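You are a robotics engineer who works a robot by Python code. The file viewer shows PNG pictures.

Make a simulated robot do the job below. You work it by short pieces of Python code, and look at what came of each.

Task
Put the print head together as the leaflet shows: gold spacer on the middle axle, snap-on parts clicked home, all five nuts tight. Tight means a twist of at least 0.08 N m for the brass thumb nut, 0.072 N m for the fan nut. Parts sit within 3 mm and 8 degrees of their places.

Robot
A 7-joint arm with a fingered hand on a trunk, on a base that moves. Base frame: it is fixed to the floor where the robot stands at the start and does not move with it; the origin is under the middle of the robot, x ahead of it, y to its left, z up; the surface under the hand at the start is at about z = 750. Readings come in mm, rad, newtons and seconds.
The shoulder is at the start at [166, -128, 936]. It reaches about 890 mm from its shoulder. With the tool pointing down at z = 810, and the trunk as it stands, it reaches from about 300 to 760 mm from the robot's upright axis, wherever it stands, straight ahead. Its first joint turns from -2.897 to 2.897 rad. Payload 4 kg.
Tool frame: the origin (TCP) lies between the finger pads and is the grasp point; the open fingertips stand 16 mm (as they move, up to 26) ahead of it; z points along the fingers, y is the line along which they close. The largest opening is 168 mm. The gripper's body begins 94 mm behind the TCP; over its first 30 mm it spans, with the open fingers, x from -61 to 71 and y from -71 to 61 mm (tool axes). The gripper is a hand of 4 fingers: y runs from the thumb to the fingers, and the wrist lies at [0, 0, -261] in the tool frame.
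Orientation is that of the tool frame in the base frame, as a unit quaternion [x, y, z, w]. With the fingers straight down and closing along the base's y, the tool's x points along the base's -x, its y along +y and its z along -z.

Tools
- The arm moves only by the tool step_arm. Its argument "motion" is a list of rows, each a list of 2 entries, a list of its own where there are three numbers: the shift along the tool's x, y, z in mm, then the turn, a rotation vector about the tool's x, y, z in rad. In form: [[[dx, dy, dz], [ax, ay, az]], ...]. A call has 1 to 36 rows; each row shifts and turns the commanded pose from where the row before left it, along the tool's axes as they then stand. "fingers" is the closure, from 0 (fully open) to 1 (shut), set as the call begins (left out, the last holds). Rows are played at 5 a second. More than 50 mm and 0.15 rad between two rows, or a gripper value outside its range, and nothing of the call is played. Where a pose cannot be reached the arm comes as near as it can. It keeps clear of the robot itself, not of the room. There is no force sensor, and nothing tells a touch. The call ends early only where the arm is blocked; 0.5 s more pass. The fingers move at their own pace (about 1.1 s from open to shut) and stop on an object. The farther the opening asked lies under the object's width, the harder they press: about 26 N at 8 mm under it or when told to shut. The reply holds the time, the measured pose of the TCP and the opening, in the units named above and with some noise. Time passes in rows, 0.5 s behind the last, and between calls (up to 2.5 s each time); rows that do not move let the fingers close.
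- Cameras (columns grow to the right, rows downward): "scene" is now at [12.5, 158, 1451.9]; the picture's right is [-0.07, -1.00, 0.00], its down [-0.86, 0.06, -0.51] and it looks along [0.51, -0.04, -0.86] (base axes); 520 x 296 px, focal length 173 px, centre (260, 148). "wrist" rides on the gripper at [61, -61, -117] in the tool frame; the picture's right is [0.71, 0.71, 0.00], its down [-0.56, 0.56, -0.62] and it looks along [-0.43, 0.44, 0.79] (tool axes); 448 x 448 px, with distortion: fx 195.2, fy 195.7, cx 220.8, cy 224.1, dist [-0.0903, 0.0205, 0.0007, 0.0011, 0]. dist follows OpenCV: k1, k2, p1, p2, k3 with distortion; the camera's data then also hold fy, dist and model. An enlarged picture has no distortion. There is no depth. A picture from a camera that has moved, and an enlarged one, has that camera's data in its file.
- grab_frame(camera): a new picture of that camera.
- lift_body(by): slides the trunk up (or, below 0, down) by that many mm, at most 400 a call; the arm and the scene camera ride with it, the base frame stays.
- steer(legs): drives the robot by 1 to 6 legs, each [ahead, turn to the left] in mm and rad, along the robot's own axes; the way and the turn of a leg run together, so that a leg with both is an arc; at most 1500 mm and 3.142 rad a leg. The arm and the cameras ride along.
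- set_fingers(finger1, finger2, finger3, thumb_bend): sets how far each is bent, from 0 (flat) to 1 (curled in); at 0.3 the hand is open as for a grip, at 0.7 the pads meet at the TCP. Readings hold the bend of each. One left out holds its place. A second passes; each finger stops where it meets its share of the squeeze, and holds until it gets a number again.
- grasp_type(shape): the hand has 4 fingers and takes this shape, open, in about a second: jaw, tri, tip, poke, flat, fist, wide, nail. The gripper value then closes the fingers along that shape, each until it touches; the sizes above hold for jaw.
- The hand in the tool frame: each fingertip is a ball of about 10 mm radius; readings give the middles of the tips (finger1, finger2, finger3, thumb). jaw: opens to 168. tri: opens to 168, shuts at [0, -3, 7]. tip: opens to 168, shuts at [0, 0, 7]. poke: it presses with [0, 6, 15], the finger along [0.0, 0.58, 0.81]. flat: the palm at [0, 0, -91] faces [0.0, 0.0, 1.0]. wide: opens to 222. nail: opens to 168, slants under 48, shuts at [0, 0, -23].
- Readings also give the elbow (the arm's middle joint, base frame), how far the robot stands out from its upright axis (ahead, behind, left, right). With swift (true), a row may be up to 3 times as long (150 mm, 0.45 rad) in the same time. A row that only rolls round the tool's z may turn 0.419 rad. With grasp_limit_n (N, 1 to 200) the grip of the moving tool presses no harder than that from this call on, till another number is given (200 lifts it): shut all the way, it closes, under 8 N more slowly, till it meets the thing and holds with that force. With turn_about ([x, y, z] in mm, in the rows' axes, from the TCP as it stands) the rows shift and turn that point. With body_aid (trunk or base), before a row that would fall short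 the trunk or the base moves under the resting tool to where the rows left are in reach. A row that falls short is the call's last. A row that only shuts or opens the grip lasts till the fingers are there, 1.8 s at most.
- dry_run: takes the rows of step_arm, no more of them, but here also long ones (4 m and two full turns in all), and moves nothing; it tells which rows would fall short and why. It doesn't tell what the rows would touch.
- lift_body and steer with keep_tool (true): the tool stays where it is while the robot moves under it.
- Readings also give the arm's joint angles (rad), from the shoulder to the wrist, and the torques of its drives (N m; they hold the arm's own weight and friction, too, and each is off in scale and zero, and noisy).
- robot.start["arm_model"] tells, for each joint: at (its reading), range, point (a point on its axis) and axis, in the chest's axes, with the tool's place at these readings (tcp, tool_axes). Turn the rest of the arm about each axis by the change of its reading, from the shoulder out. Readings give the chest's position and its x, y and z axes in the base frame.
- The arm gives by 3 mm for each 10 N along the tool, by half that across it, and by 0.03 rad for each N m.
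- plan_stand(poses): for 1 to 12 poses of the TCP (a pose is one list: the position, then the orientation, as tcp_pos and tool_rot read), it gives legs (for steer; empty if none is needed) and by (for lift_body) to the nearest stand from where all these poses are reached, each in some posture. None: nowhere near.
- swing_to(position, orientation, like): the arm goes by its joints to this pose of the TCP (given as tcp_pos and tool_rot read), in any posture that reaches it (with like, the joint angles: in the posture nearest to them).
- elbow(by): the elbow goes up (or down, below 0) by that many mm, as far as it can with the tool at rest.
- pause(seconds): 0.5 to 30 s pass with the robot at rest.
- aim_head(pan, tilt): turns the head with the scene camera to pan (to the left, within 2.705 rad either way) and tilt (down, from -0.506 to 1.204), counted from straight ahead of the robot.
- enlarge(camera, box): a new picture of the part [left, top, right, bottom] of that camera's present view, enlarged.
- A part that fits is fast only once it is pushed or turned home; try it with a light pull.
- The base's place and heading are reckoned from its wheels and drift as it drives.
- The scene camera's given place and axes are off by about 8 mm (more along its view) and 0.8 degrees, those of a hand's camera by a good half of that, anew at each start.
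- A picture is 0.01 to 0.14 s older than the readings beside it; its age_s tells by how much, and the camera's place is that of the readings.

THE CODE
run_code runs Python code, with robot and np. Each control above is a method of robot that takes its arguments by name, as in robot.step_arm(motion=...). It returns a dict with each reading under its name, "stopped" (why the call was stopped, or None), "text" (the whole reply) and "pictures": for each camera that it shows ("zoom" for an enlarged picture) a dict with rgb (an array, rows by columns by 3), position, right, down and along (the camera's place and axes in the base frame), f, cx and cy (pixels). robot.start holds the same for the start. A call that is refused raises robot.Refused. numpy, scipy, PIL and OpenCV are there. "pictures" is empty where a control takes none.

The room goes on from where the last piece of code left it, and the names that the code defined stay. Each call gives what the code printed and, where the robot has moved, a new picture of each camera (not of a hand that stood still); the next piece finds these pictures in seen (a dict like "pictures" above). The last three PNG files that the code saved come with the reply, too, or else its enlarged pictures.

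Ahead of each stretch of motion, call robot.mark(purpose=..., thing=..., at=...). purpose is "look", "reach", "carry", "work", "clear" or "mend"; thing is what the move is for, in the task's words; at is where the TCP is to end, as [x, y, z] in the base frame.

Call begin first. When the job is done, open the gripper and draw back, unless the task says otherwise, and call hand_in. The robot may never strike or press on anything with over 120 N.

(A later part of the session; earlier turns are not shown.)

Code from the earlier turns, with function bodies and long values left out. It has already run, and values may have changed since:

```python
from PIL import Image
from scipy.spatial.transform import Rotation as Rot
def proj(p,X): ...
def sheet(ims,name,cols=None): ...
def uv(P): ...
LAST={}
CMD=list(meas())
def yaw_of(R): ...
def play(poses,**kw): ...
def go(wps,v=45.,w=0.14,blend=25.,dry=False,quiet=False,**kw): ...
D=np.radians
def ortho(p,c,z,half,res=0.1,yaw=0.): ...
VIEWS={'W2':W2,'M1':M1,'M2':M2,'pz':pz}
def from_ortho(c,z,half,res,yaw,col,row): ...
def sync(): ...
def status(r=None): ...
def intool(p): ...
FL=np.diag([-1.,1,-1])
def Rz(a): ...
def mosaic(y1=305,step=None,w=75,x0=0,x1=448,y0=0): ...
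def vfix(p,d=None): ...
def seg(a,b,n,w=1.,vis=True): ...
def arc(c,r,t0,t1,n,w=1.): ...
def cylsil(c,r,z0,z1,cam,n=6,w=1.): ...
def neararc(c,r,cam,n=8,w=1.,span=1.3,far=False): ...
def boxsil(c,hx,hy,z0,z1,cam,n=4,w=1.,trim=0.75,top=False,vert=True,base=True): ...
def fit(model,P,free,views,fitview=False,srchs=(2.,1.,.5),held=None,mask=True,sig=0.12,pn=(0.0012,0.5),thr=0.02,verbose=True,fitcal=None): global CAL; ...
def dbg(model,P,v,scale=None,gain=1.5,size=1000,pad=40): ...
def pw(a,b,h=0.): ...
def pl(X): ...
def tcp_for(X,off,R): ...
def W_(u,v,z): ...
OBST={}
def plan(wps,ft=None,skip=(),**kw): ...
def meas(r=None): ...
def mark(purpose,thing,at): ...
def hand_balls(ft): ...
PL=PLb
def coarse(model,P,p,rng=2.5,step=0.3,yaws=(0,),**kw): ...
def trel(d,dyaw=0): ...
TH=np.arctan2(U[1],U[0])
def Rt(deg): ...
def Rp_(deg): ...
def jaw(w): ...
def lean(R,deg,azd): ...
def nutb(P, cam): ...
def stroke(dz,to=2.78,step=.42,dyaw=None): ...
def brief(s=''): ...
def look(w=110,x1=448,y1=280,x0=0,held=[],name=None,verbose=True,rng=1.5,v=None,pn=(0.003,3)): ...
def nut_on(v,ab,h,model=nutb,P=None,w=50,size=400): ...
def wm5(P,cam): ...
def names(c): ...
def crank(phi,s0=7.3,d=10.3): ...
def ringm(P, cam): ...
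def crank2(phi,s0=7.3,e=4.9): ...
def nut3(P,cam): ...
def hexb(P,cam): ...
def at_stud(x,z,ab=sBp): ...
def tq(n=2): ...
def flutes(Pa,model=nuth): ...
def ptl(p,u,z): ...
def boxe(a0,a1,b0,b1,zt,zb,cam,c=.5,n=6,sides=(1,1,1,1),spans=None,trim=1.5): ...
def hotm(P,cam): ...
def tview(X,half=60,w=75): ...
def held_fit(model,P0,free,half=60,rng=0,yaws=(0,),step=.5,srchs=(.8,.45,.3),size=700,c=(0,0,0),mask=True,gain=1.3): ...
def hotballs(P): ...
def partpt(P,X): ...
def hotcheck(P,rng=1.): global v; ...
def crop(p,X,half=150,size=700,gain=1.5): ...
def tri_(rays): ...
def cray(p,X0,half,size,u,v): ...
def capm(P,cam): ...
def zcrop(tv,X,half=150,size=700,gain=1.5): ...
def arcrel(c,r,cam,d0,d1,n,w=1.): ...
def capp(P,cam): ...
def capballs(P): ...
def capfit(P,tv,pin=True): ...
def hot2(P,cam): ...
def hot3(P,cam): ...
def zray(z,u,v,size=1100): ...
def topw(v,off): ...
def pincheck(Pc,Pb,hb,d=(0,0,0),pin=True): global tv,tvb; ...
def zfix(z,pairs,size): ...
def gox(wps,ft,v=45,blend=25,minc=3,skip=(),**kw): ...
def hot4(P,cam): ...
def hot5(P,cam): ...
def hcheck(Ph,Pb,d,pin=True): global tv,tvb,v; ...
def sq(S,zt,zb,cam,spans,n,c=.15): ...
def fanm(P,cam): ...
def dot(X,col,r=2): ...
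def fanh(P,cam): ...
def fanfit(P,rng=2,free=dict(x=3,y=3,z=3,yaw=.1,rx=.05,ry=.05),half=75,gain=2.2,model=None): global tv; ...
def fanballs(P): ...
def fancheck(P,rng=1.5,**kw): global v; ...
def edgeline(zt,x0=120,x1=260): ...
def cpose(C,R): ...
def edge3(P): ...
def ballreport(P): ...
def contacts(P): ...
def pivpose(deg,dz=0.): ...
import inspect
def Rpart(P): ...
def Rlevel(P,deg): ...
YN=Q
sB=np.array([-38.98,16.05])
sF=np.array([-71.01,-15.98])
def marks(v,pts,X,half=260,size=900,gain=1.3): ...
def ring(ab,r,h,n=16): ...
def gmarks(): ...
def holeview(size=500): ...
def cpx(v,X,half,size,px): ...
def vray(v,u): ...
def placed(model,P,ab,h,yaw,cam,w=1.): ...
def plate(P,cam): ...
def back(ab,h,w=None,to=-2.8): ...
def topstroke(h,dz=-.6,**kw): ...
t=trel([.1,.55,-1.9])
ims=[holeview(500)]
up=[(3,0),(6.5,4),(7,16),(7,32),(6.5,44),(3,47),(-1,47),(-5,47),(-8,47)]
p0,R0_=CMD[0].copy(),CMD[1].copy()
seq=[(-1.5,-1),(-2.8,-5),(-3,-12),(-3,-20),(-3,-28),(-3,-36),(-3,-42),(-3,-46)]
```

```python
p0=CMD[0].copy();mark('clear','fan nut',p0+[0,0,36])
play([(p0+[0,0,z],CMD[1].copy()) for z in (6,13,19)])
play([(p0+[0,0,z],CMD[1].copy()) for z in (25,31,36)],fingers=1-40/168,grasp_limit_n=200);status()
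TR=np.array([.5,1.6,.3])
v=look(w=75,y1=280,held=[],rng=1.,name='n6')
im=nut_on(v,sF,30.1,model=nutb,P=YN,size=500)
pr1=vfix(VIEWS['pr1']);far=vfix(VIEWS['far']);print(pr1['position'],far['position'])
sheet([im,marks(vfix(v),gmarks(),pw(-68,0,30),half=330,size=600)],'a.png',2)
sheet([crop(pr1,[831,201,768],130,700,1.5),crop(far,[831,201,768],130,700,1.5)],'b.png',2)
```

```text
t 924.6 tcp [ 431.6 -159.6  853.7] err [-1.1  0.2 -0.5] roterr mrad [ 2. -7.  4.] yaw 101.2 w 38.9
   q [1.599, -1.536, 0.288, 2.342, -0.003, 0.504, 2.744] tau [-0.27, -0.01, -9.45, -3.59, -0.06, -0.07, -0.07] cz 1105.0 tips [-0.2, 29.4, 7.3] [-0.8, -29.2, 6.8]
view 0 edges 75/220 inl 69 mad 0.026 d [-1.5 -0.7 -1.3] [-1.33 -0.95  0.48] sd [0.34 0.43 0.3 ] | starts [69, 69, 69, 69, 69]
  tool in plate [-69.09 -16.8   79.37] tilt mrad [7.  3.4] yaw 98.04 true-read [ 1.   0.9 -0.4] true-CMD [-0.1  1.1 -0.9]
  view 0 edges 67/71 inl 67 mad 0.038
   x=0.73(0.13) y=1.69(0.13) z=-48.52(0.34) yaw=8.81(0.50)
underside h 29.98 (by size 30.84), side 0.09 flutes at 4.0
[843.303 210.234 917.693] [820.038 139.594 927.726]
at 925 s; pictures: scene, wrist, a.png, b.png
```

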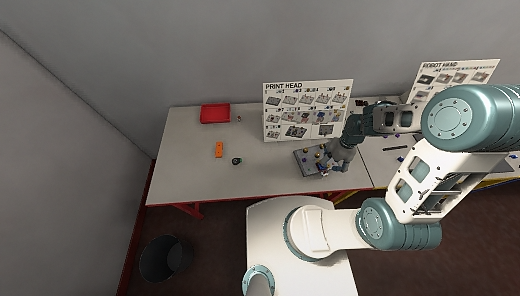

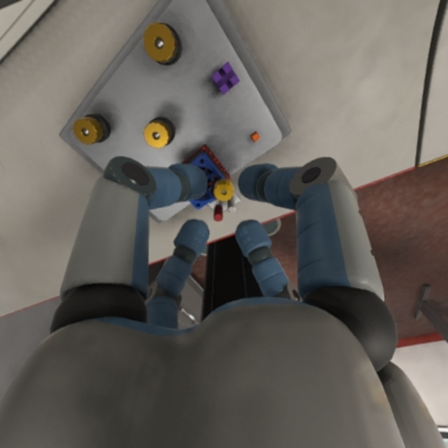

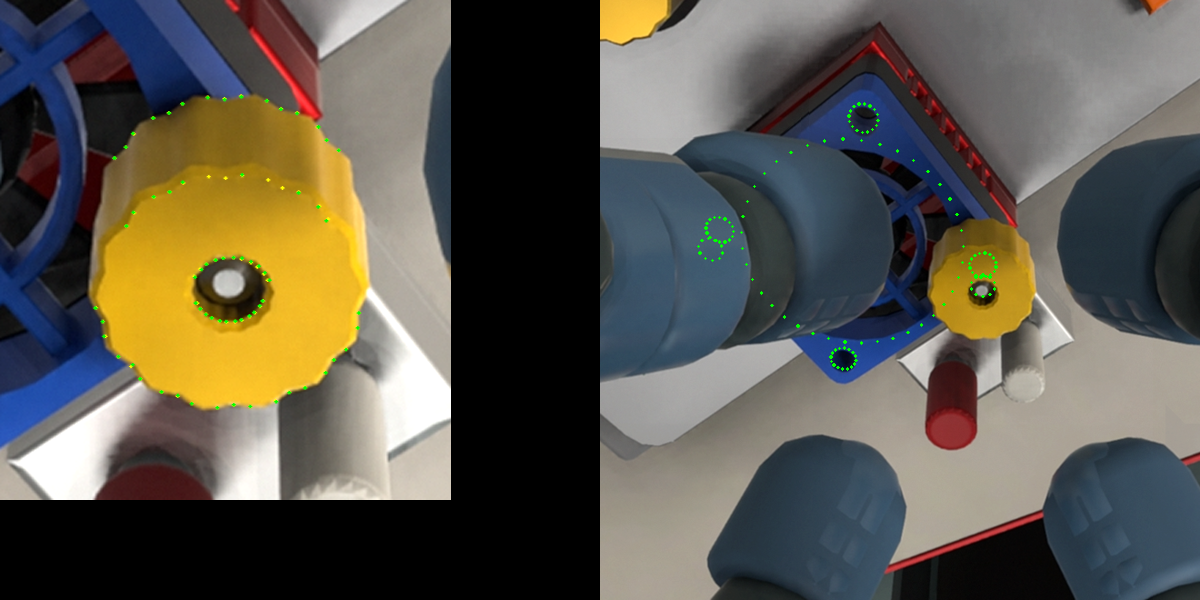

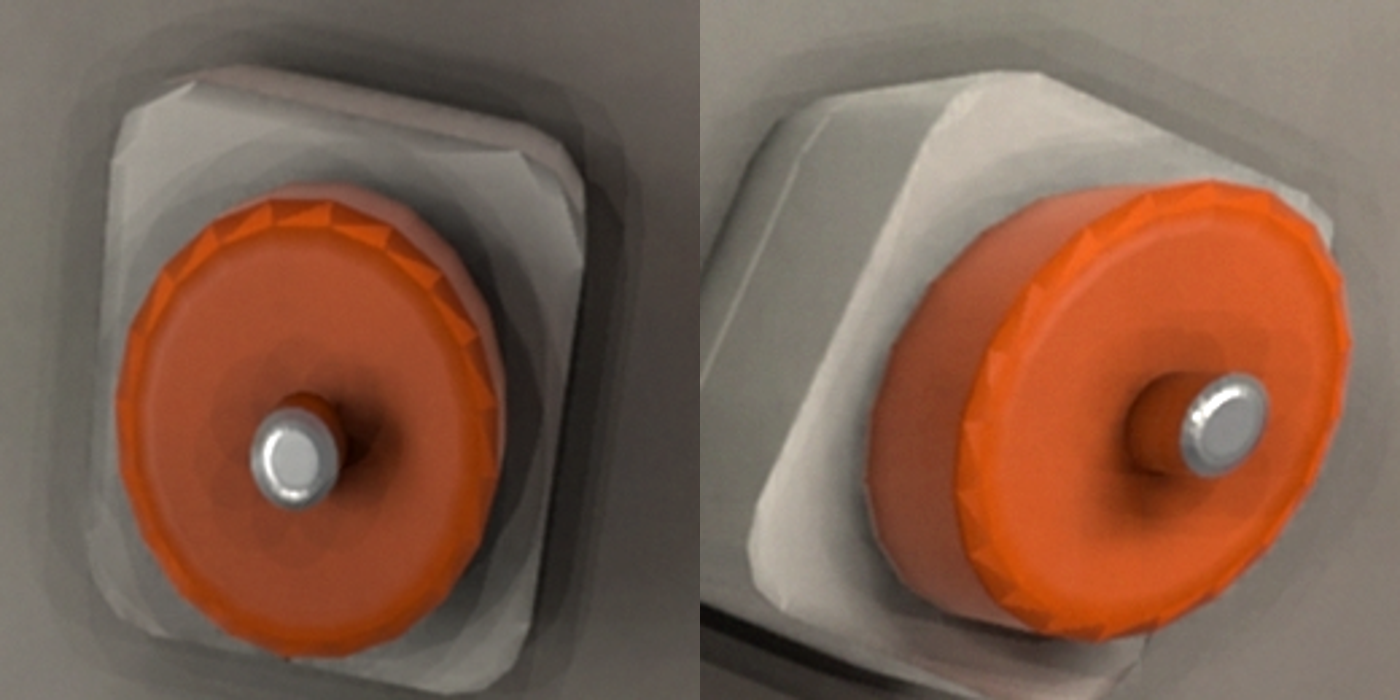

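```python
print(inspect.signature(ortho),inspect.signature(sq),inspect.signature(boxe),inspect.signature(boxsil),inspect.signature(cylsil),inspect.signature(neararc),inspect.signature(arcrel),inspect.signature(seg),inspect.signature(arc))
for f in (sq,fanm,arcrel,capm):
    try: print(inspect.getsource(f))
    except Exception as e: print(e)
sheet([crop(pr1,[831,201,765],220,600,1.5),crop(far,[831,201,765],260,600,1.5)],'a.png',2)
ims=[]
for k in ('g1','th1','b1','b1b','hot1','th9','th2'):
    try:
        p=vfix(VIEWS[k]) if 'read' in VIEWS[k] else VIEWS[k];u=proj(p,np.array([565.5,260.5,758]));print(k,p['position'].round(0),np.round(u,0),p['rgb'].shape)
    except Exception as e: print(k,e)
```

```text
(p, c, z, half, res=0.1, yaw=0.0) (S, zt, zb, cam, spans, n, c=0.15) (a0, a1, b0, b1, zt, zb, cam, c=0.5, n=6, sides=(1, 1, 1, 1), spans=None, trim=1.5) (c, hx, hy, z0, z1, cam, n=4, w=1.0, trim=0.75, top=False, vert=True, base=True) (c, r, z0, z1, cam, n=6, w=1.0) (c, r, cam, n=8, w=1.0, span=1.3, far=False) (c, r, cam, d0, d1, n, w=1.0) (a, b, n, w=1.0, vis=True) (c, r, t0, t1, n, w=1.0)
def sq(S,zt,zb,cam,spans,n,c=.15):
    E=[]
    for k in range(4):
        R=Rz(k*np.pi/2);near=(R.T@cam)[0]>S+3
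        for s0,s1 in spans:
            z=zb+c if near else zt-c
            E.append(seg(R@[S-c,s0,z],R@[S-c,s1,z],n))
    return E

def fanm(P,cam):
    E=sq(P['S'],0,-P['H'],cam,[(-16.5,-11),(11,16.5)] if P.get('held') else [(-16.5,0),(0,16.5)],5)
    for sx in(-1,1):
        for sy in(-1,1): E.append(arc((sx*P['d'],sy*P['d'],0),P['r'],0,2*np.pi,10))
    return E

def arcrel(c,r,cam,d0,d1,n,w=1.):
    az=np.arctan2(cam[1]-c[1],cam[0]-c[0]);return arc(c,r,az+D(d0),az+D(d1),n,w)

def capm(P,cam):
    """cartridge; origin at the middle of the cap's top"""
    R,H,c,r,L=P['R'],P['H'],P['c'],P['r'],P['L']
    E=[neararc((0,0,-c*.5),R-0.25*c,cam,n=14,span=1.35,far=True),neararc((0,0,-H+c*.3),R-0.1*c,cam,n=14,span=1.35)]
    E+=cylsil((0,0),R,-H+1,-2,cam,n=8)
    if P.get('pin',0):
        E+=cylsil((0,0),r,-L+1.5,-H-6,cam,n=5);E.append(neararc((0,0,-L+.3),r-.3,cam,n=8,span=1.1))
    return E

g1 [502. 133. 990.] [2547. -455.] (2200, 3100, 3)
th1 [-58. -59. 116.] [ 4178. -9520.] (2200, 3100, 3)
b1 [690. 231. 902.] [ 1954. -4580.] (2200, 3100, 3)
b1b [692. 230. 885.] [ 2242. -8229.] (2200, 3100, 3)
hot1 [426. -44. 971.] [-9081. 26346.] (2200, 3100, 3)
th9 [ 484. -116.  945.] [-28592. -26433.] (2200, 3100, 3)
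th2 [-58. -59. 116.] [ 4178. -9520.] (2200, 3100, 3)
at 925 s; pictures: a.png
```

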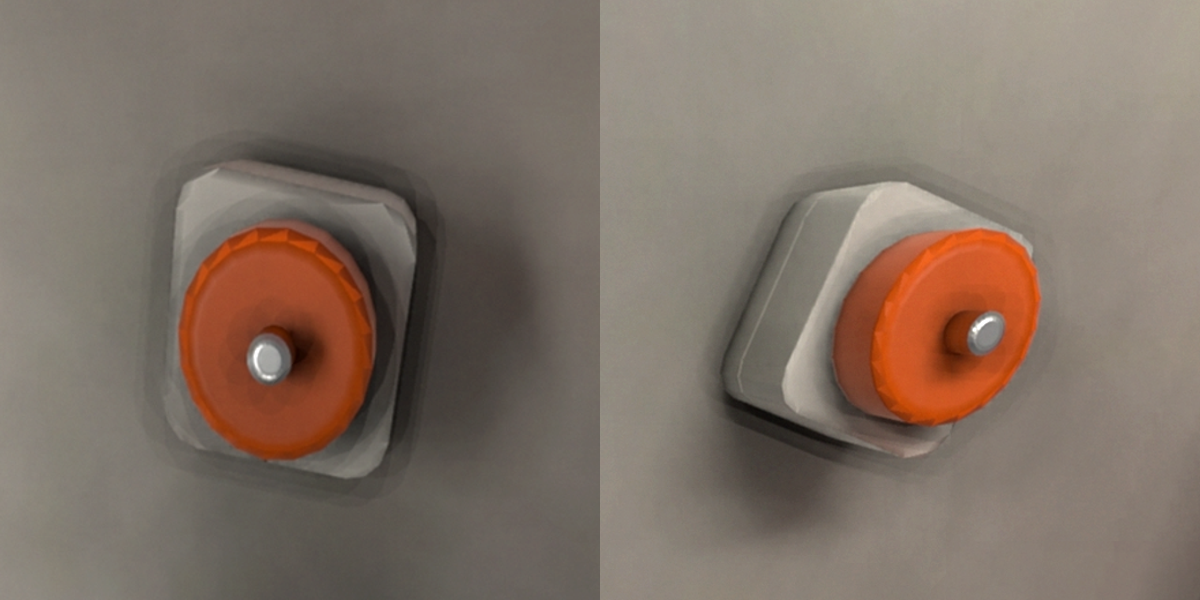

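```python
def orth(p,c,z,half=16,res=.05,gain=1.5):
    o=ortho(p,c,z,half,res=res);o=np.array(o);return Image.fromarray(np.clip(o*gain,0,255).astype(np.uint8))
try:
    sheet([orth(pr1,(831,201),768),orth(far,(831,201),768),orth(far,(831,201),750)],'a.png',3)
except Exception as e: print(e)
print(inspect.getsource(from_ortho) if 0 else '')
print(uv(np.array([831,201,0.])))
```

```text
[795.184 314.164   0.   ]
at 925 s; pictures: a.png
```

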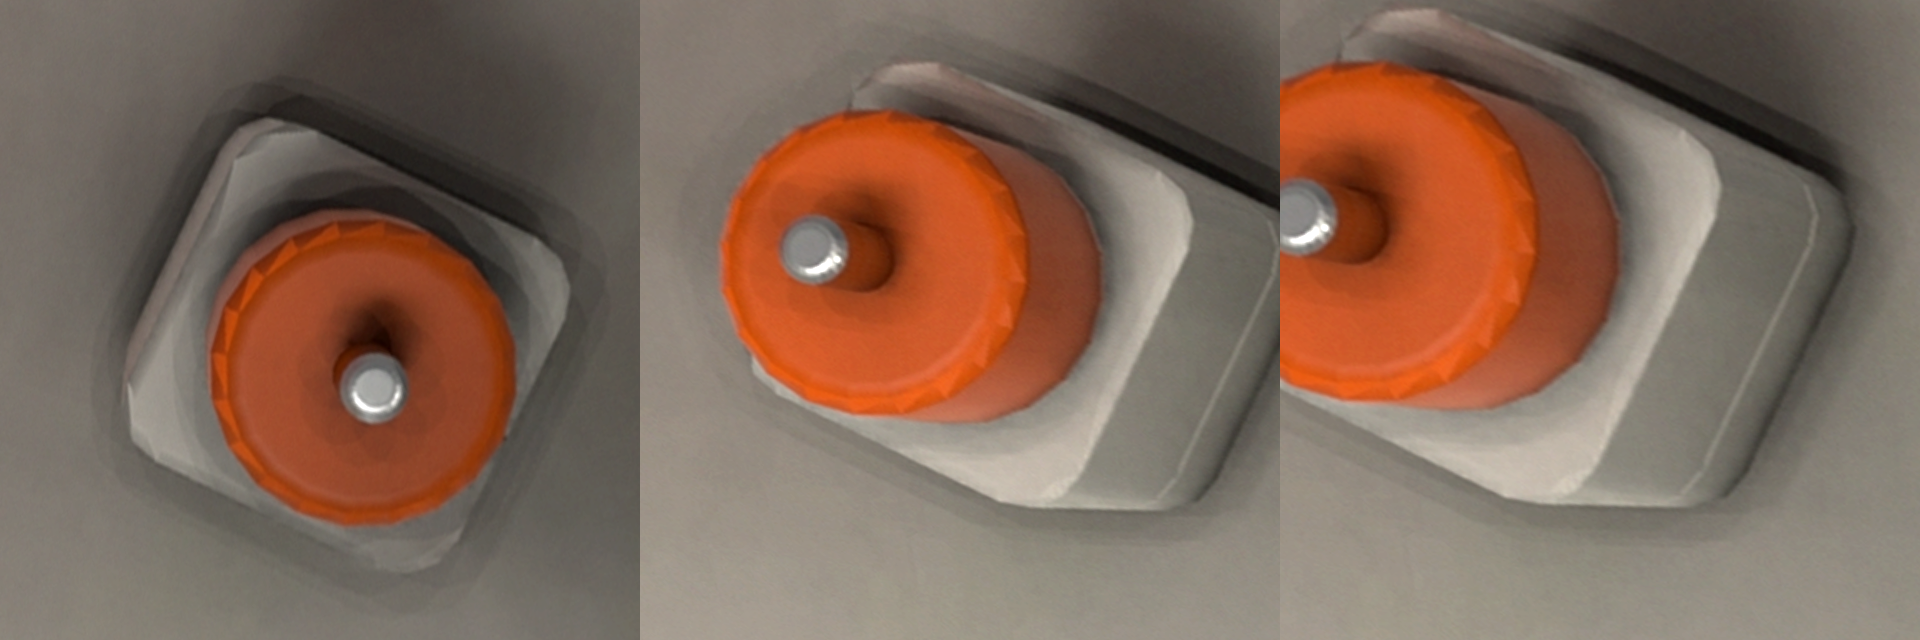

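```python
ims=[]
for k in ('n6','n5','g9','h11'):
    p=vfix(VIEWS[k]);print(k,pl(p['position']).round(0))
    for c in ((PL['oa'],PL['ob']),(PL['ga'],PL['gb'])):
        try: ims.append(Image.fromarray(np.clip(np.array(ortho(p,pw(*c,0)[:2],PL['z']+3,9,res=.045,yaw=PL['yaw']))*1.3,0,255).astype(np.uint8)))
        except Exception as e: print(e)
sheet(ims,'a.png',4)
def probem(P,cam):
    S,Hb,R,Hc,r,Hp=P['S'],P['Hb'],P['R'],P['Hc'],P['r'],P['Hp'];E=[];cam=np.array(cam)
    for k in range(4):
        Q=Rz(k*np.pi/2);near=(Q.T@cam)[0]>S+12
        for s0,s1 in P.get('spans',[(-6,6)]):
            p_,t_,w_=seg(Q@[S,s0,Hb],Q@[S,s1,Hb],P.get('n',10))
            # hidden behind the cap?
            ok=np.ones(len(p_),bool)
            for z in np.linspace(Hb+.5,Hc,8):
                x=p_+(cam-p_)*((z-Hb)/(cam[2]-Hb));ok&=np.hypot(x[:,0],x[:,1])>R+.8
            E.append((p_,t_,w_*ok))
            if near: E.append(seg(Q@[S-.15,s0,.3],Q@[S-.15,s1,.3],P.get('n',10)))
    E+=[neararc((0,0,Hc-.6),R,cam,n=16,span=1.4,far=True),neararc((0,0,Hb),R,cam,n=12,span=1.2),neararc((0,0,Hp-.4),r,cam,n=8,span=1.4,far=True)]
    E+=cylsil((0,0),R,Hb+1,Hc-2,cam,n=4)
    return E
PR=dict(x=830.5,y=200.5,z=750,yaw=D(-25.3),rx=0,ry=0,S=8.95,Hb=18,R=7.1,Hc=27.5,r=1.5,Hp=34)
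sheet([dbg(probem,PR,pr1,size=600),dbg(probem,PR,far,size=600)],'b.png',2)
```

```text
n6 [ -3. -66. 196.]
n5 [ 13. -22. 198.]
g9 [ -3.  69. 166.]
h11 [-153.   69.  179.]
at 925 s; pictures: a.png, b.png
```

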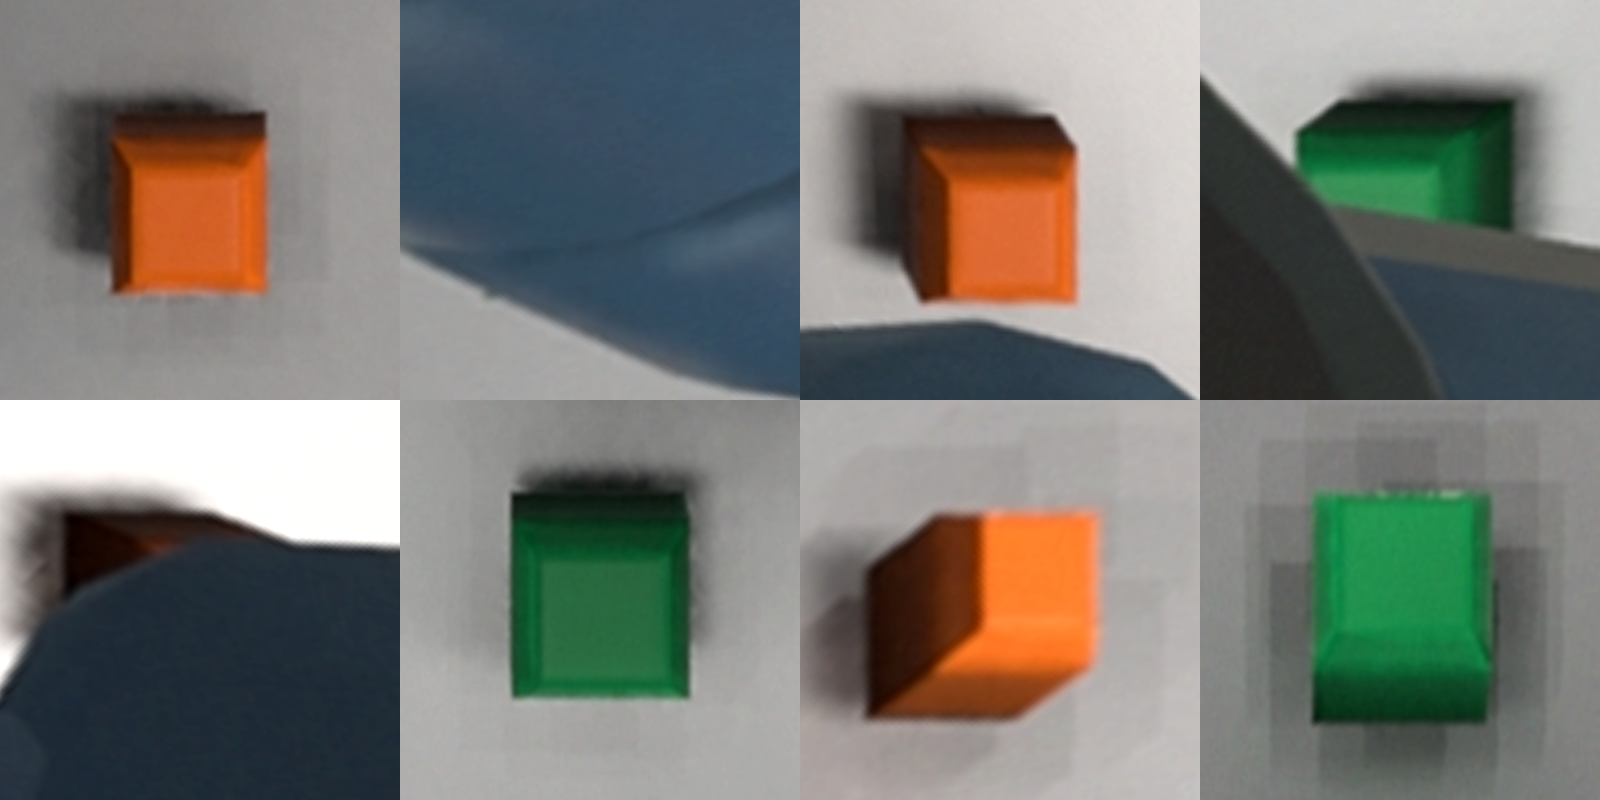

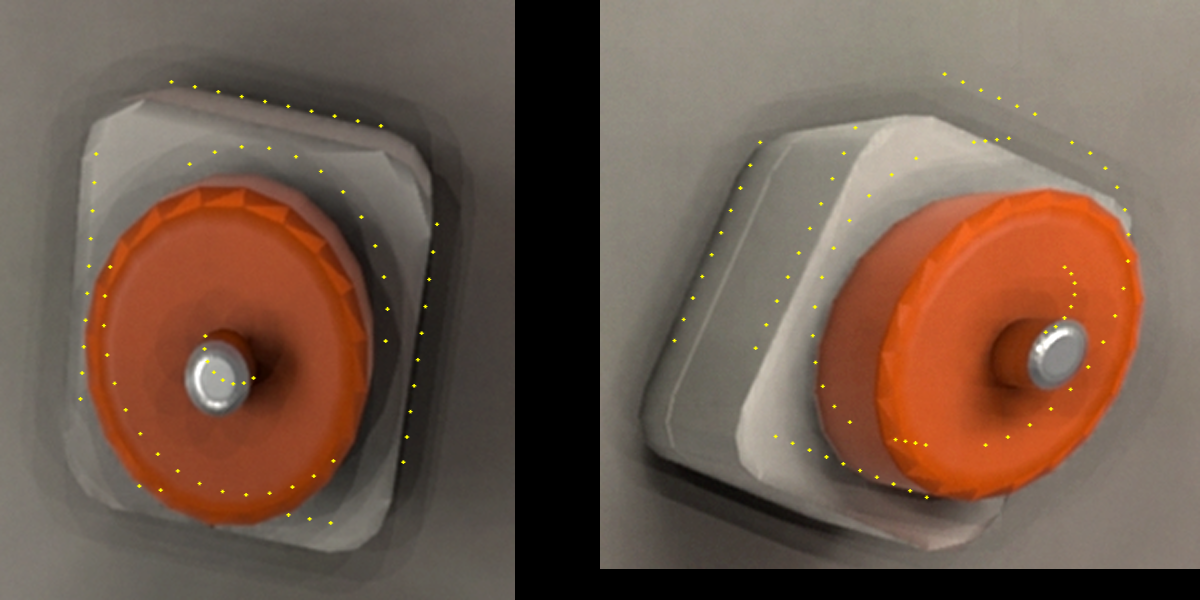

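```python
PL.update(oa=-57.08,ob=-62.85,oh=3.48,oz=4.0)
Q=dict(PR,x=828.6,y=201.3,Hb=19.5,Hc=29,Hp=35.5)
Q=coarse(probem,Q,far,rng=1.5,step=.3,yaws=(-2,0,2))
PRf=fit(probem,Q,dict(x=2,y=2,yaw=.1,S=.5,Hb=2,R=.5,Hc=2,Hp=2,r=.2),[far],srchs=(1.,.7,.4,.3),mask=False)
Q=coarse(probem,PRf,pr1,rng=2.5,step=.3,yaws=(-2,0,2))
PR1=fit(probem,Q,dict(x=2,y=2,yaw=.1,z=1),[pr1],srchs=(.7,.4,.3),mask=False)
sheet([dbg(probem,PR1,pr1,size=700),dbg(probem,PRf,far,size=700)],'b.png',2)
```

```text
view 0 edges 47/80 inl 44 mad 0.037
   x=830.37(0.04) y=199.22(0.08) yaw=-25.84(0.50) S=8.36(0.06) Hb=22.45(0.19) R=6.94(0.07) Hc=29.23(0.35) Hp=37.30(0.56) r=1.57(0.14)
  view 0 edges 53/70 inl 44 mad 0.064
   x=831.74(0.04) y=199.37(0.04) yaw=-25.27(0.52) z=750.14(0.44)
at 925 s; pictures: b.png
```

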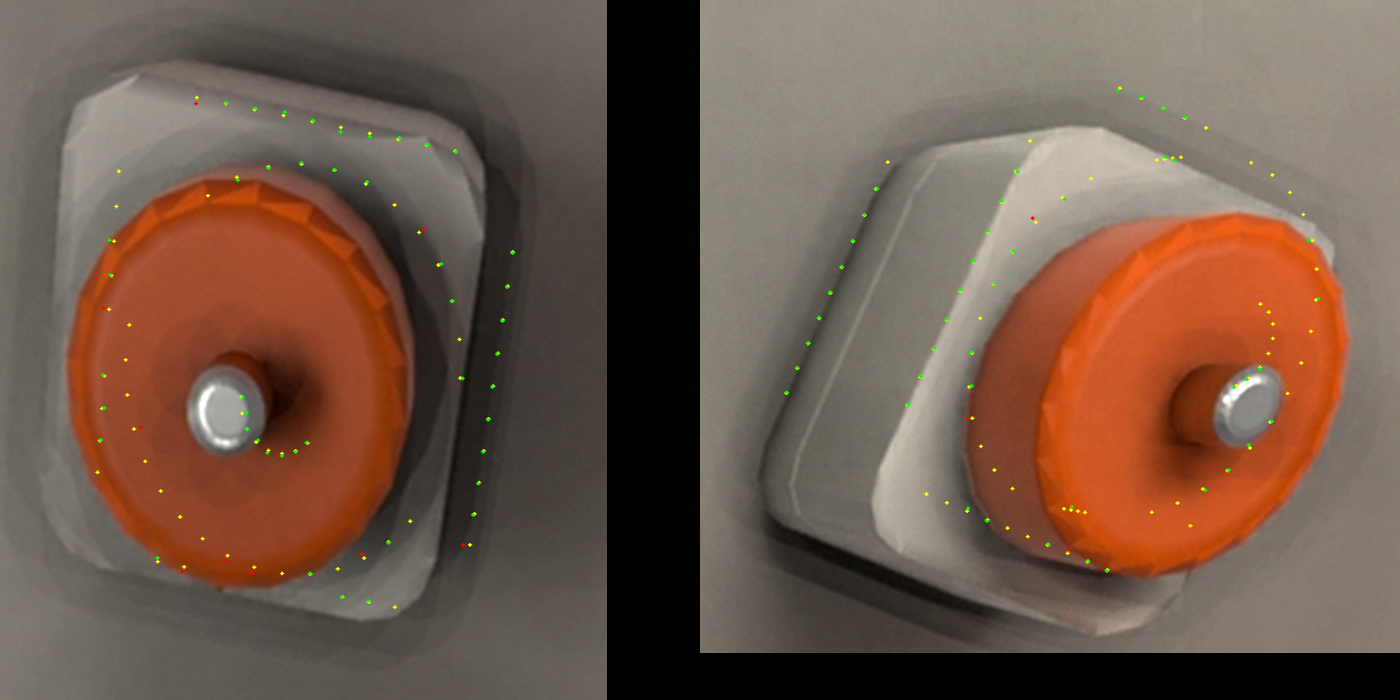

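```python
Q=dict(PR,x=832.6,y=199.1,Hb=23,Hc=33,Hp=39.6,S=8.65,R=6.95,r=1.5,yaw=D(-25))
PRf=fit(probem,Q,dict(x=2,y=2,yaw=.1,S=.5,Hb=2,R=.5,Hc=2,Hp=2,r=.2),[far],srchs=(.5,.35,.25),mask=False)
Q=dict(PRf,x=829.9,y=199.8)
PR1=fit(probem,Q,dict(x=2,y=2,yaw=.1,z=1),[pr1],srchs=(.5,.35,.25),mask=False)
sheet([dbg(probem,PR1,pr1,size=700),dbg(probem,PRf,far,size=700)],'b.png',2)
```

```text
view 0 edges 78/80 inl 73 mad 0.043
   x=832.65(0.02) y=199.33(0.06) yaw=-25.29(0.43) S=8.90(0.04) Hb=22.42(0.23) R=6.98(0.03) Hc=32.94(0.19) Hp=39.05(0.36) r=1.53(0.10)
  view 0 edges 63/69 inl 60 mad 0.058
   x=829.75(0.04) y=199.82(0.04) yaw=-25.49(0.41) z=748.98(0.31)
at 925 s; pictures: b.png
```

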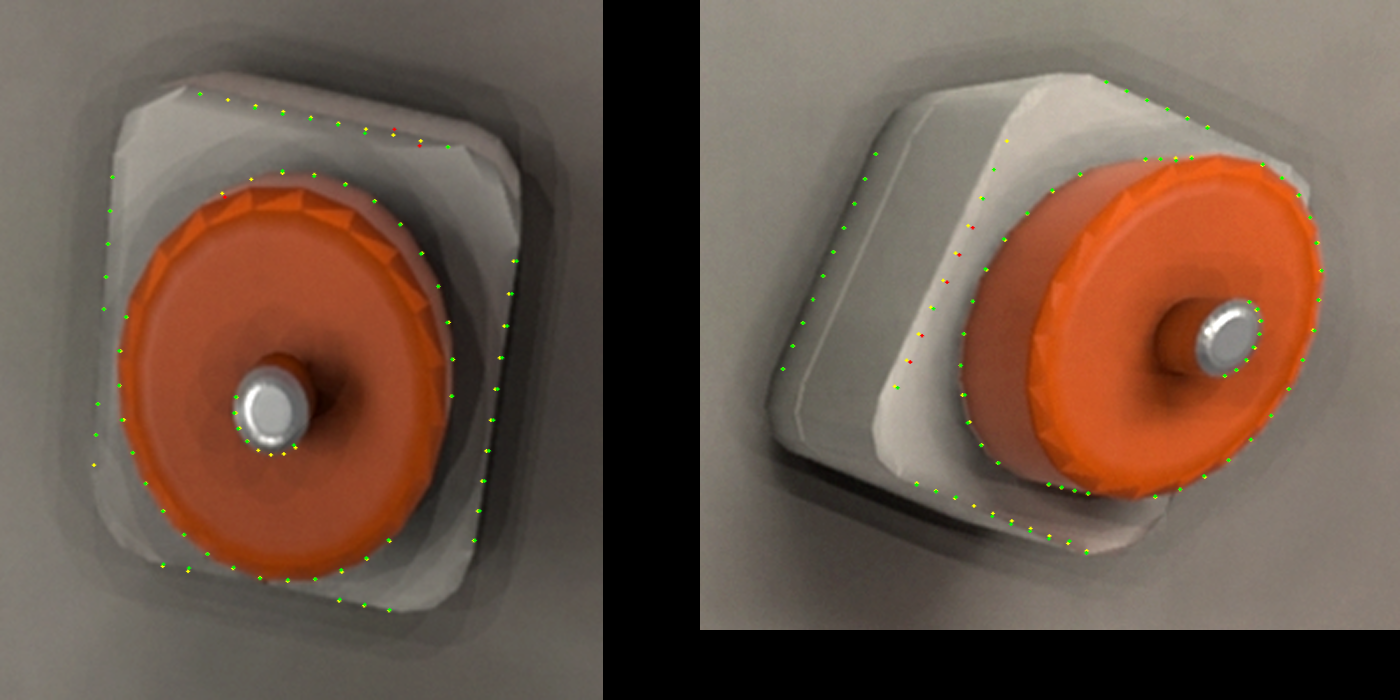

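```python
OBST['sF']=(*pw(*sF,0)[:2],9,815.2);OBST['probe']=(831,199.6,12,790)
oS=np.array([PL['oa'],PL['ob']]);gS=np.array([PL['ga'],PL['gb']])
def boxd(X,lo,hi): return np.linalg.norm(np.maximum(np.maximum(np.array(lo)-X,X-np.array(hi)),0),axis=1)
def cyld(X,c,r,top): return np.hypot(np.maximum(np.hypot(X[:,0]-c[0],X[:,1]-c[1])-r,0),np.maximum(X[:,2]-top,0))
def near_stack(p,R,ft):
    B=hand_balls(ft);X=np.array([pl(p+R@b[:3]) for b in B]);r=B[:,3]
    d=dict(guard=boxd(X,(-76,-21,0),(-34,21,30.3)),sink=boxd(X,(-77,-22.5,0),(-33,22.5,12.2)),sF=cyld(X,sF,9,41.3),sB=cyld(X,sB,9,41.3),aM=cyld(X,(0,0),12,31.5),aL=cyld(X,(39.7,44.7),12,31.5),aR=cyld(X,(40,-44.9),12,31.5),
      cL=boxd(X,(-12,59,0),(6,77,16)),cR=boxd(X,(-12,-77,0),(6,-59,16)),block=boxd(X,(-103,-17,-5),(-85,17,12.2)),heater=cyld(X,(-93.7,8.8),5,34),therm=cyld(X,(-93.9,-8.3),4.1,34),plate=X[:,2])
    return {k:round(float((x-r).min()),1) for k,x in d.items() if (x-r).min()<8}
G=np.array([.7,.2,-9.4])
for ln in (0,8,12,16):
    R=lean(Rp_(180),ln,np.degrees(PL['yaw']-TH)+270);p=tcp_for(pw(*oS,14.5),G,R)
    print(ln,near_stack(p,R,jaw(15)),near_stack(p,R,jaw(24)))
ty=np.degrees(D(-25.4)-TH);print(ty)
Rk=lean(Rt(ty+270),12,ty);Xk=tcp_for([831,199.6,749+14.5],G,Rk)
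print(np.degrees(yaw_of(CMD[1])-TH))
wps=[(W_(490,90,872),Rt(160)),(W_(540,262,872),Rt(205)),(W_(670,305,860),Rt(235)),(Xk+[0,0,52],Rk),(Xk,Rk)]
plan(wps,ft=jaw(32),skip=('probe',),blend=20);go(wps,blend=20,dry=True);
```

```text
0 {'guard': 0.7, 'sF': -1.6, 'plate': 4.4} {'guard': -2.2, 'sink': 6.2, 'sF': -2.6, 'cR': 7.2, 'plate': 4.4}
8 {'guard': 5.9, 'sF': 3.1, 'plate': 2.0} {'guard': 3.0, 'sink': 7.7, 'sF': 0.2, 'cR': 7.1, 'plate': 1.3}
12 {'sF': 4.8, 'plate': 0.8} {'guard': 4.4, 'sF': 2.0, 'cR': 7.1, 'plate': -0.2}
16 {'sF': 6.8, 'plate': -0.5} {'guard': 6.0, 'sF': 4.1, 'cR': 6.9, 'plate': -1.7}
-17.439241091168622
108.93884346741945
clear {'ik': (-2.9, 57), 'arm-leaf': (21.3, 61), 'hand-leaf': (58.4, 51), 'wall': (50.3, 59), 'table': (-2.0, 61), 'tray2': (8.7, 61), 'tray1': (9.2, 61)} q [-0.33  0.09  1.47  0.47 -0.49  1.35  1.01]
22 every row is in reach
fingertips at the last pose, as now bent (base frame): [[842.0, 228.0, 765.0], [856.0, 189.0, 759.0], [818.0, 175.0, 765.0], [804.0, 213.0, 771.0]]
at 925 s; pictures: scene, wrist
```

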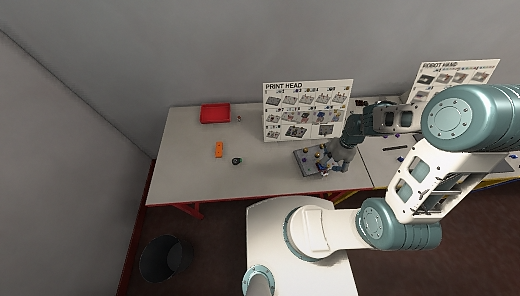

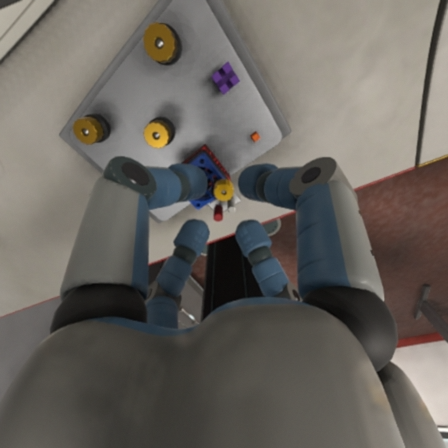

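```python
Rk=lean(Rt(ty+270),8,ty);Xk=tcp_for([831,199.6,749+15],G,Rk)-[0,1.5,-1]
wps=[(W_(490,90,872),Rt(160)),(W_(545,262,868),Rt(205)),(W_(670,305,858),Rt(235)),(Xk+[0,0,48],Rk),(Xk,Rk)]
plan(wps,ft=jaw(28),skip=('probe',),blend=20)
mark('reach','probe',Xk)
r=gox(wps[:2],jaw(38),v=48,w=.149,blend=30,fingers=1-30/168)
vb=mosaic(w=75,x0=75,x1=375,y0=0,y1=200);VIEWS['bl1']=vb;vb=vfix(vb);print(vb['position'],proj(vb,np.array([565.5,260.5,758])))
sheet([crop(vb,[565.5,260.5,758],260,800,2.2),orth(vb,(565.5,260.5),763,half=36,res=.09,gain=2.2)],'a.png',2)
```

```text
clear {'ik': (-0.0, 60), 'arm-leaf': (36.0, 60), 'hand-leaf': (59.2, 50), 'wall': (64.6, 60), 'table': (1.6, 60)} q [ 0.02 -0.41  1.39  0.61 -0.28  1.24  0.94]
clear {'ik': (-0.0, 35), 'arm-leaf': (230.3, 35), 'hand-leaf': (118.7, 29), 'wall': (337.6, 35), 'table': (85.1, 0)} q [ 0.81 -1.68  0.55  1.82 -0.    0.77  1.99]
t 927.6 tcp [575.1 184.3 868.5] err [-1.   0.3  0.5] roterr mrad [-4.  1.  4.] yaw -162.8 w 30.0
   q [0.799, -1.665, 0.543, 1.829, 0.003, 0.773, 1.993] tau [0.11, -0.63, -14.19, -4.34, -0.05, -0.12, 0.02] cz 1103.3 tips [-0.2, 24.5, 6.2] [0.3, -25.7, 6.4]
[612.535 258.174 985.168] [1298.139  796.098]
at 928 s; pictures: scene, wrist, a.png
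```

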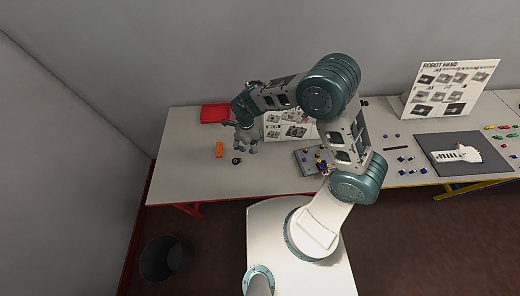

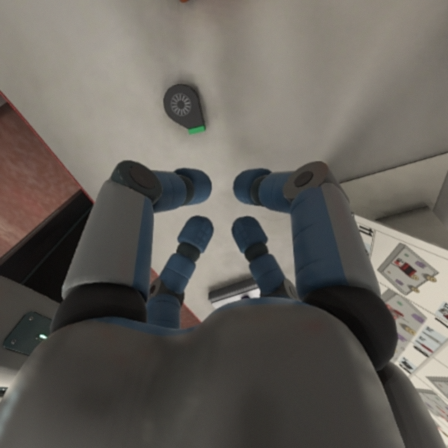

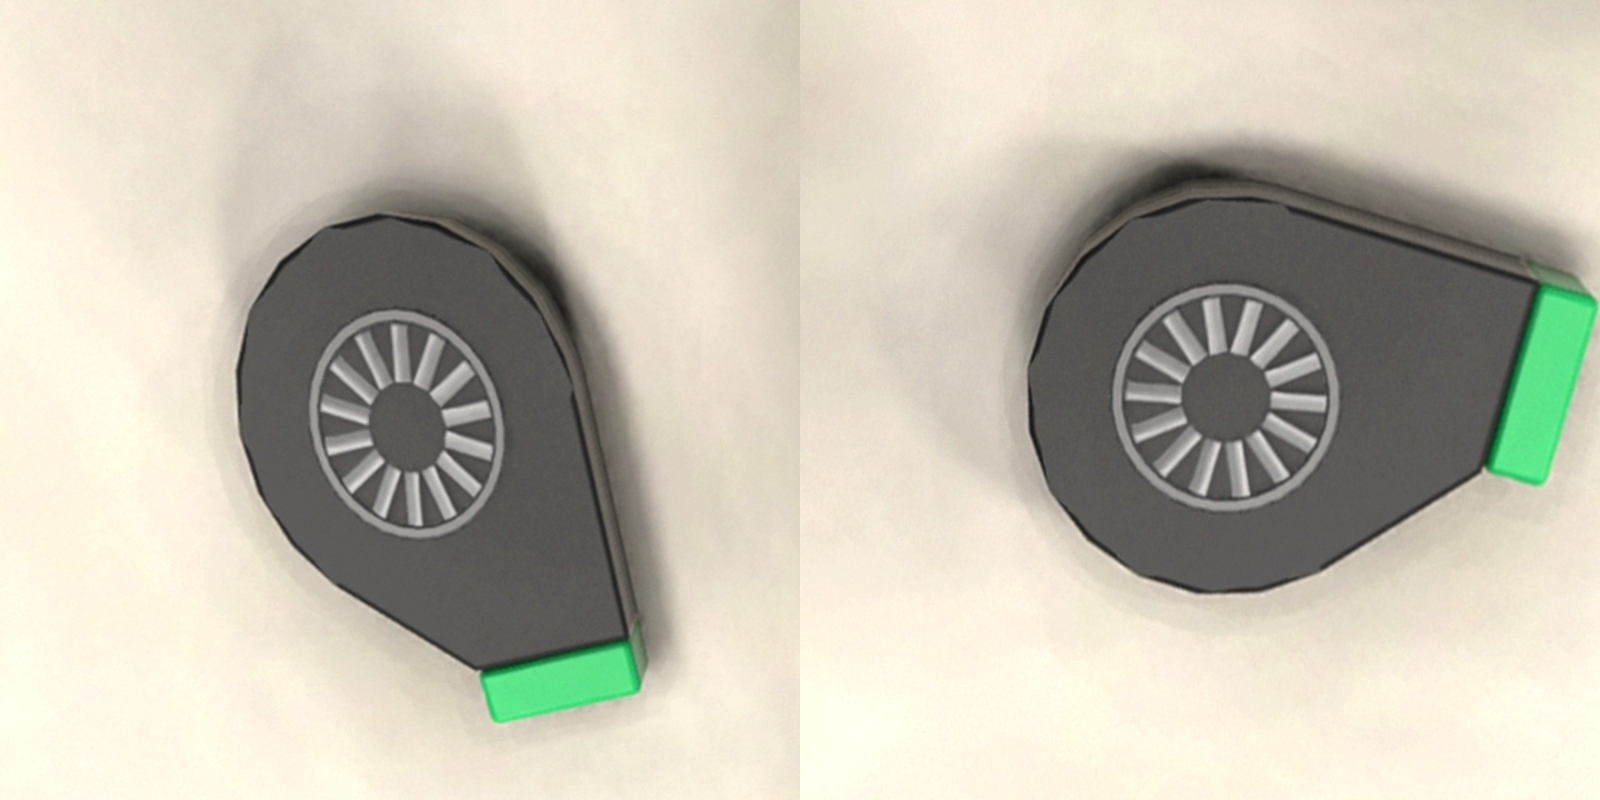

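```python
Xh=Xk+[0,0,40]
r=gox([(W_(670,305,858),Rt(235)),(Xk+[-8,0,62],Rk),(Xh,Rk)],jaw(30),v=42,w=.149,blend=18,skip=('probe',))
def intoolP(P,X,yaw,pose=None):
    p,R=pose or meas();Rr=FL.T@R.T@Rz(yaw);e=Rot.from_matrix(Rr).as_euler('xyz');x=FL.T@R.T@(np.array(X)-p)
    return dict(P,x=x[0],y=x[1],z=x[2],rx=e[0],ry=e[1],yaw=e[2])
if r:
    Pp=intoolP(PRf,[831,199.6,749],D(-25.4-90));print({k:round(Pp[k],2) for k in('x','y','z','rx','ry','yaw')})
    tv=tview(partpt(Pp,(0,0,20)),50);dbg(probem,Pp,tv,size=800,pad=80).save('a.png')
```

```text
clear {'ik': (-0.0, 24), 'arm-leaf': (58.5, 24), 'hand-leaf': (57.8, 17), 'wall': (64.6, 24), 'table': (41.4, 24)} q [ 0.04 -0.42  1.29  0.66 -0.33  1.29  0.99]
t 930.1 tcp [829.5 199.4 815.1] err [-2.8  1.1  0.8] roterr mrad [ 3. -1.  4.] yaw -115.1 w 29.9
   q [0.044, -0.431, 1.278, 0.675, -0.325, 1.281, 0.99] tau [0.56, -0.79, -19.57, -5.38, -0.19, -0.04, -0.09] cz 1103.0 tips [-0.2, 24.5, 6.2] [0.3, -25.7, 6.4]
{'x': np.float64(-0.58), 'y': np.float64(10.48), 'z': np.float64(-65.28), 'rx': np.float64(0.14), 'ry': np.float64(-0.0), 'yaw': np.float64(-0.0)}
at 930 s; pictures: scene, wrist, a.png
```

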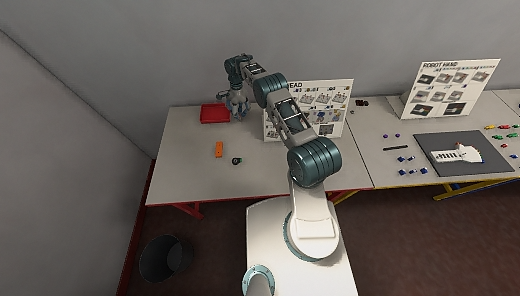

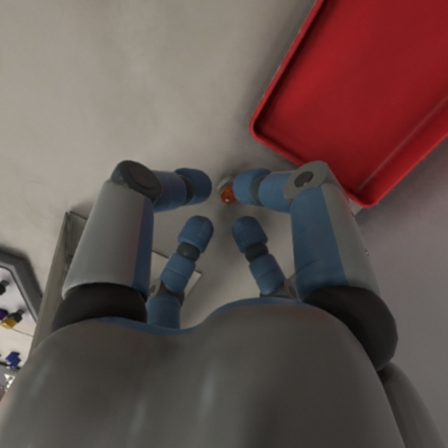

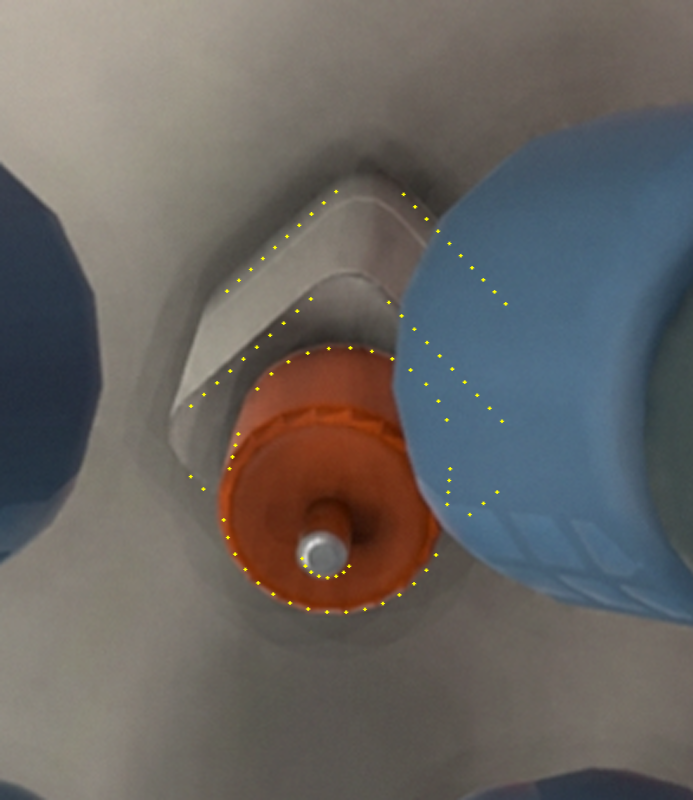

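```python
CAMT=intool(robot.start['pictures']['wrist'])['position']
def fingerballs(ft=None):
    ft=np.array(ft or LAST['fingertips'],float);B=hand_balls(ft)[:52];return np.c_[-B[:,0]+.7,B[:,1]+.2,-B[:,2]-2.4,B[:,3]]
def unhidden(model,ft=None,grow=.3):
    B=fingerballs(ft);B=np.r_[B,(B[:-2]+B[2:])[[i for i in range(len(B)-2) if i%13<10]]/2]
    def m_(P,cam):
        out=[];Rr=Rpart(P);o=np.array([P['x'],P['y'],P['z']])
        for p_,t_,w_ in model(P,cam):
            X=p_@Rr.T+o;d=X-CAMT;L=np.linalg.norm(d,axis=1);d/=L[:,None];c=B[:,:3]-CAMT;s=np.clip(d@c.T,0,L[:,None]);dist=np.linalg.norm(s[...,None]*d[:,None]-c[None],axis=2)
            out.append((p_,t_,w_*np.all(dist>B[:,3]-1.3+grow,axis=1)))
        return out
    return m_
def partfit(model,P,zc,half=55,rng=1.,free=dict(x=2,y=2,z=2,yaw=.1,rx=.03,ry=.03),gain=1.5,yaws=(-2,0,2),srchs=(.5,.35,.25),size=800):
    global tv
    m_=unhidden(model);tv=tview(partpt(P,(0,0,zc)),half)
    Q=coarse(m_,P,tv,rng=rng,step=.3,yaws=yaws) if rng else P
    Q=fit(m_,Q,free,[tv],srchs=srchs,mask=False);return Q,dbg(m_,Q,tv,size=size,gain=gain,pad=70)
PRf['spans']=[(-6.3,6.3)];Pp['spans']=PRf['spans']
Pp1,im=partfit(probem,Pp,20,free=dict(x=2,y=2,z=1.5,yaw=.1));im.save('a.png')
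```

```text
view 0 edges 60/60 inl 50 mad 0.085
   x=-0.67(0.18) y=9.98(0.16) z=-64.96(0.40) yaw=-0.29(0.62)
at 930 s; pictures: a.png
```

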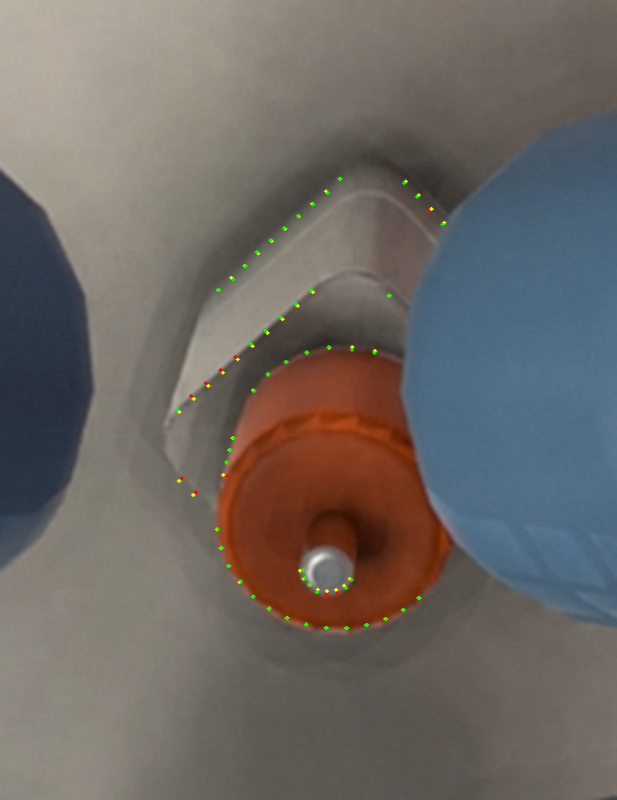

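```python
dlt=meas()[1]@FL@(partpt(Pp1,(0,0,15.3))-G);print(dlt)
pT=CMD[0]+dlt;mark('reach','probe',pT)
go([(np.r_[pT[:2],pT[2]+27],CMD[1].copy()),(pT,CMD[1].copy())],v=10,blend=6)
Q=dict(Pp1);o=G-Rpart(Pp1)@[0,0,15.3];Q.update(x=o[0],y=o[1],z=o[2])
Pp2,im=partfit(probem,Q,20,rng=1.5,free=dict(x=2,y=2,z=1.5,yaw=.1,S=.3,Hb=1,Hc=1,Hp=1));im.save('a.png');print(partpt(Pp2,(0,0,15))-G)
```

```text
[  2.413   0.6   -41.078]
t 931.7 tcp [833. 201. 773.] err [-1.7  2.1 -0.3] roterr mrad [ 3. -4.  4.] yaw -115.1 w 29.9
   q [-0.01, -0.367, 1.386, 0.611, -0.281, 1.241, 0.935] tau [0.58, -1.05, -19.69, -5.13, -0.18, -0.02, -0.08] cz 1103.0 tips [-0.2, 24.5, 6.2] [0.3, -25.7, 6.4]
  view 0 edges 77/85 inl 68 mad 0.065
   x=2.54(0.29) y=1.50(0.30) z=-25.46(0.71) yaw=1.62(0.56) S=9.08(0.06) Hb=21.68(0.22) Hc=33.19(0.31) Hp=39.00(0.31)
[ 1.856 -0.792 -1.207]
at 932 s; pictures: scene, wrist, a.png
```

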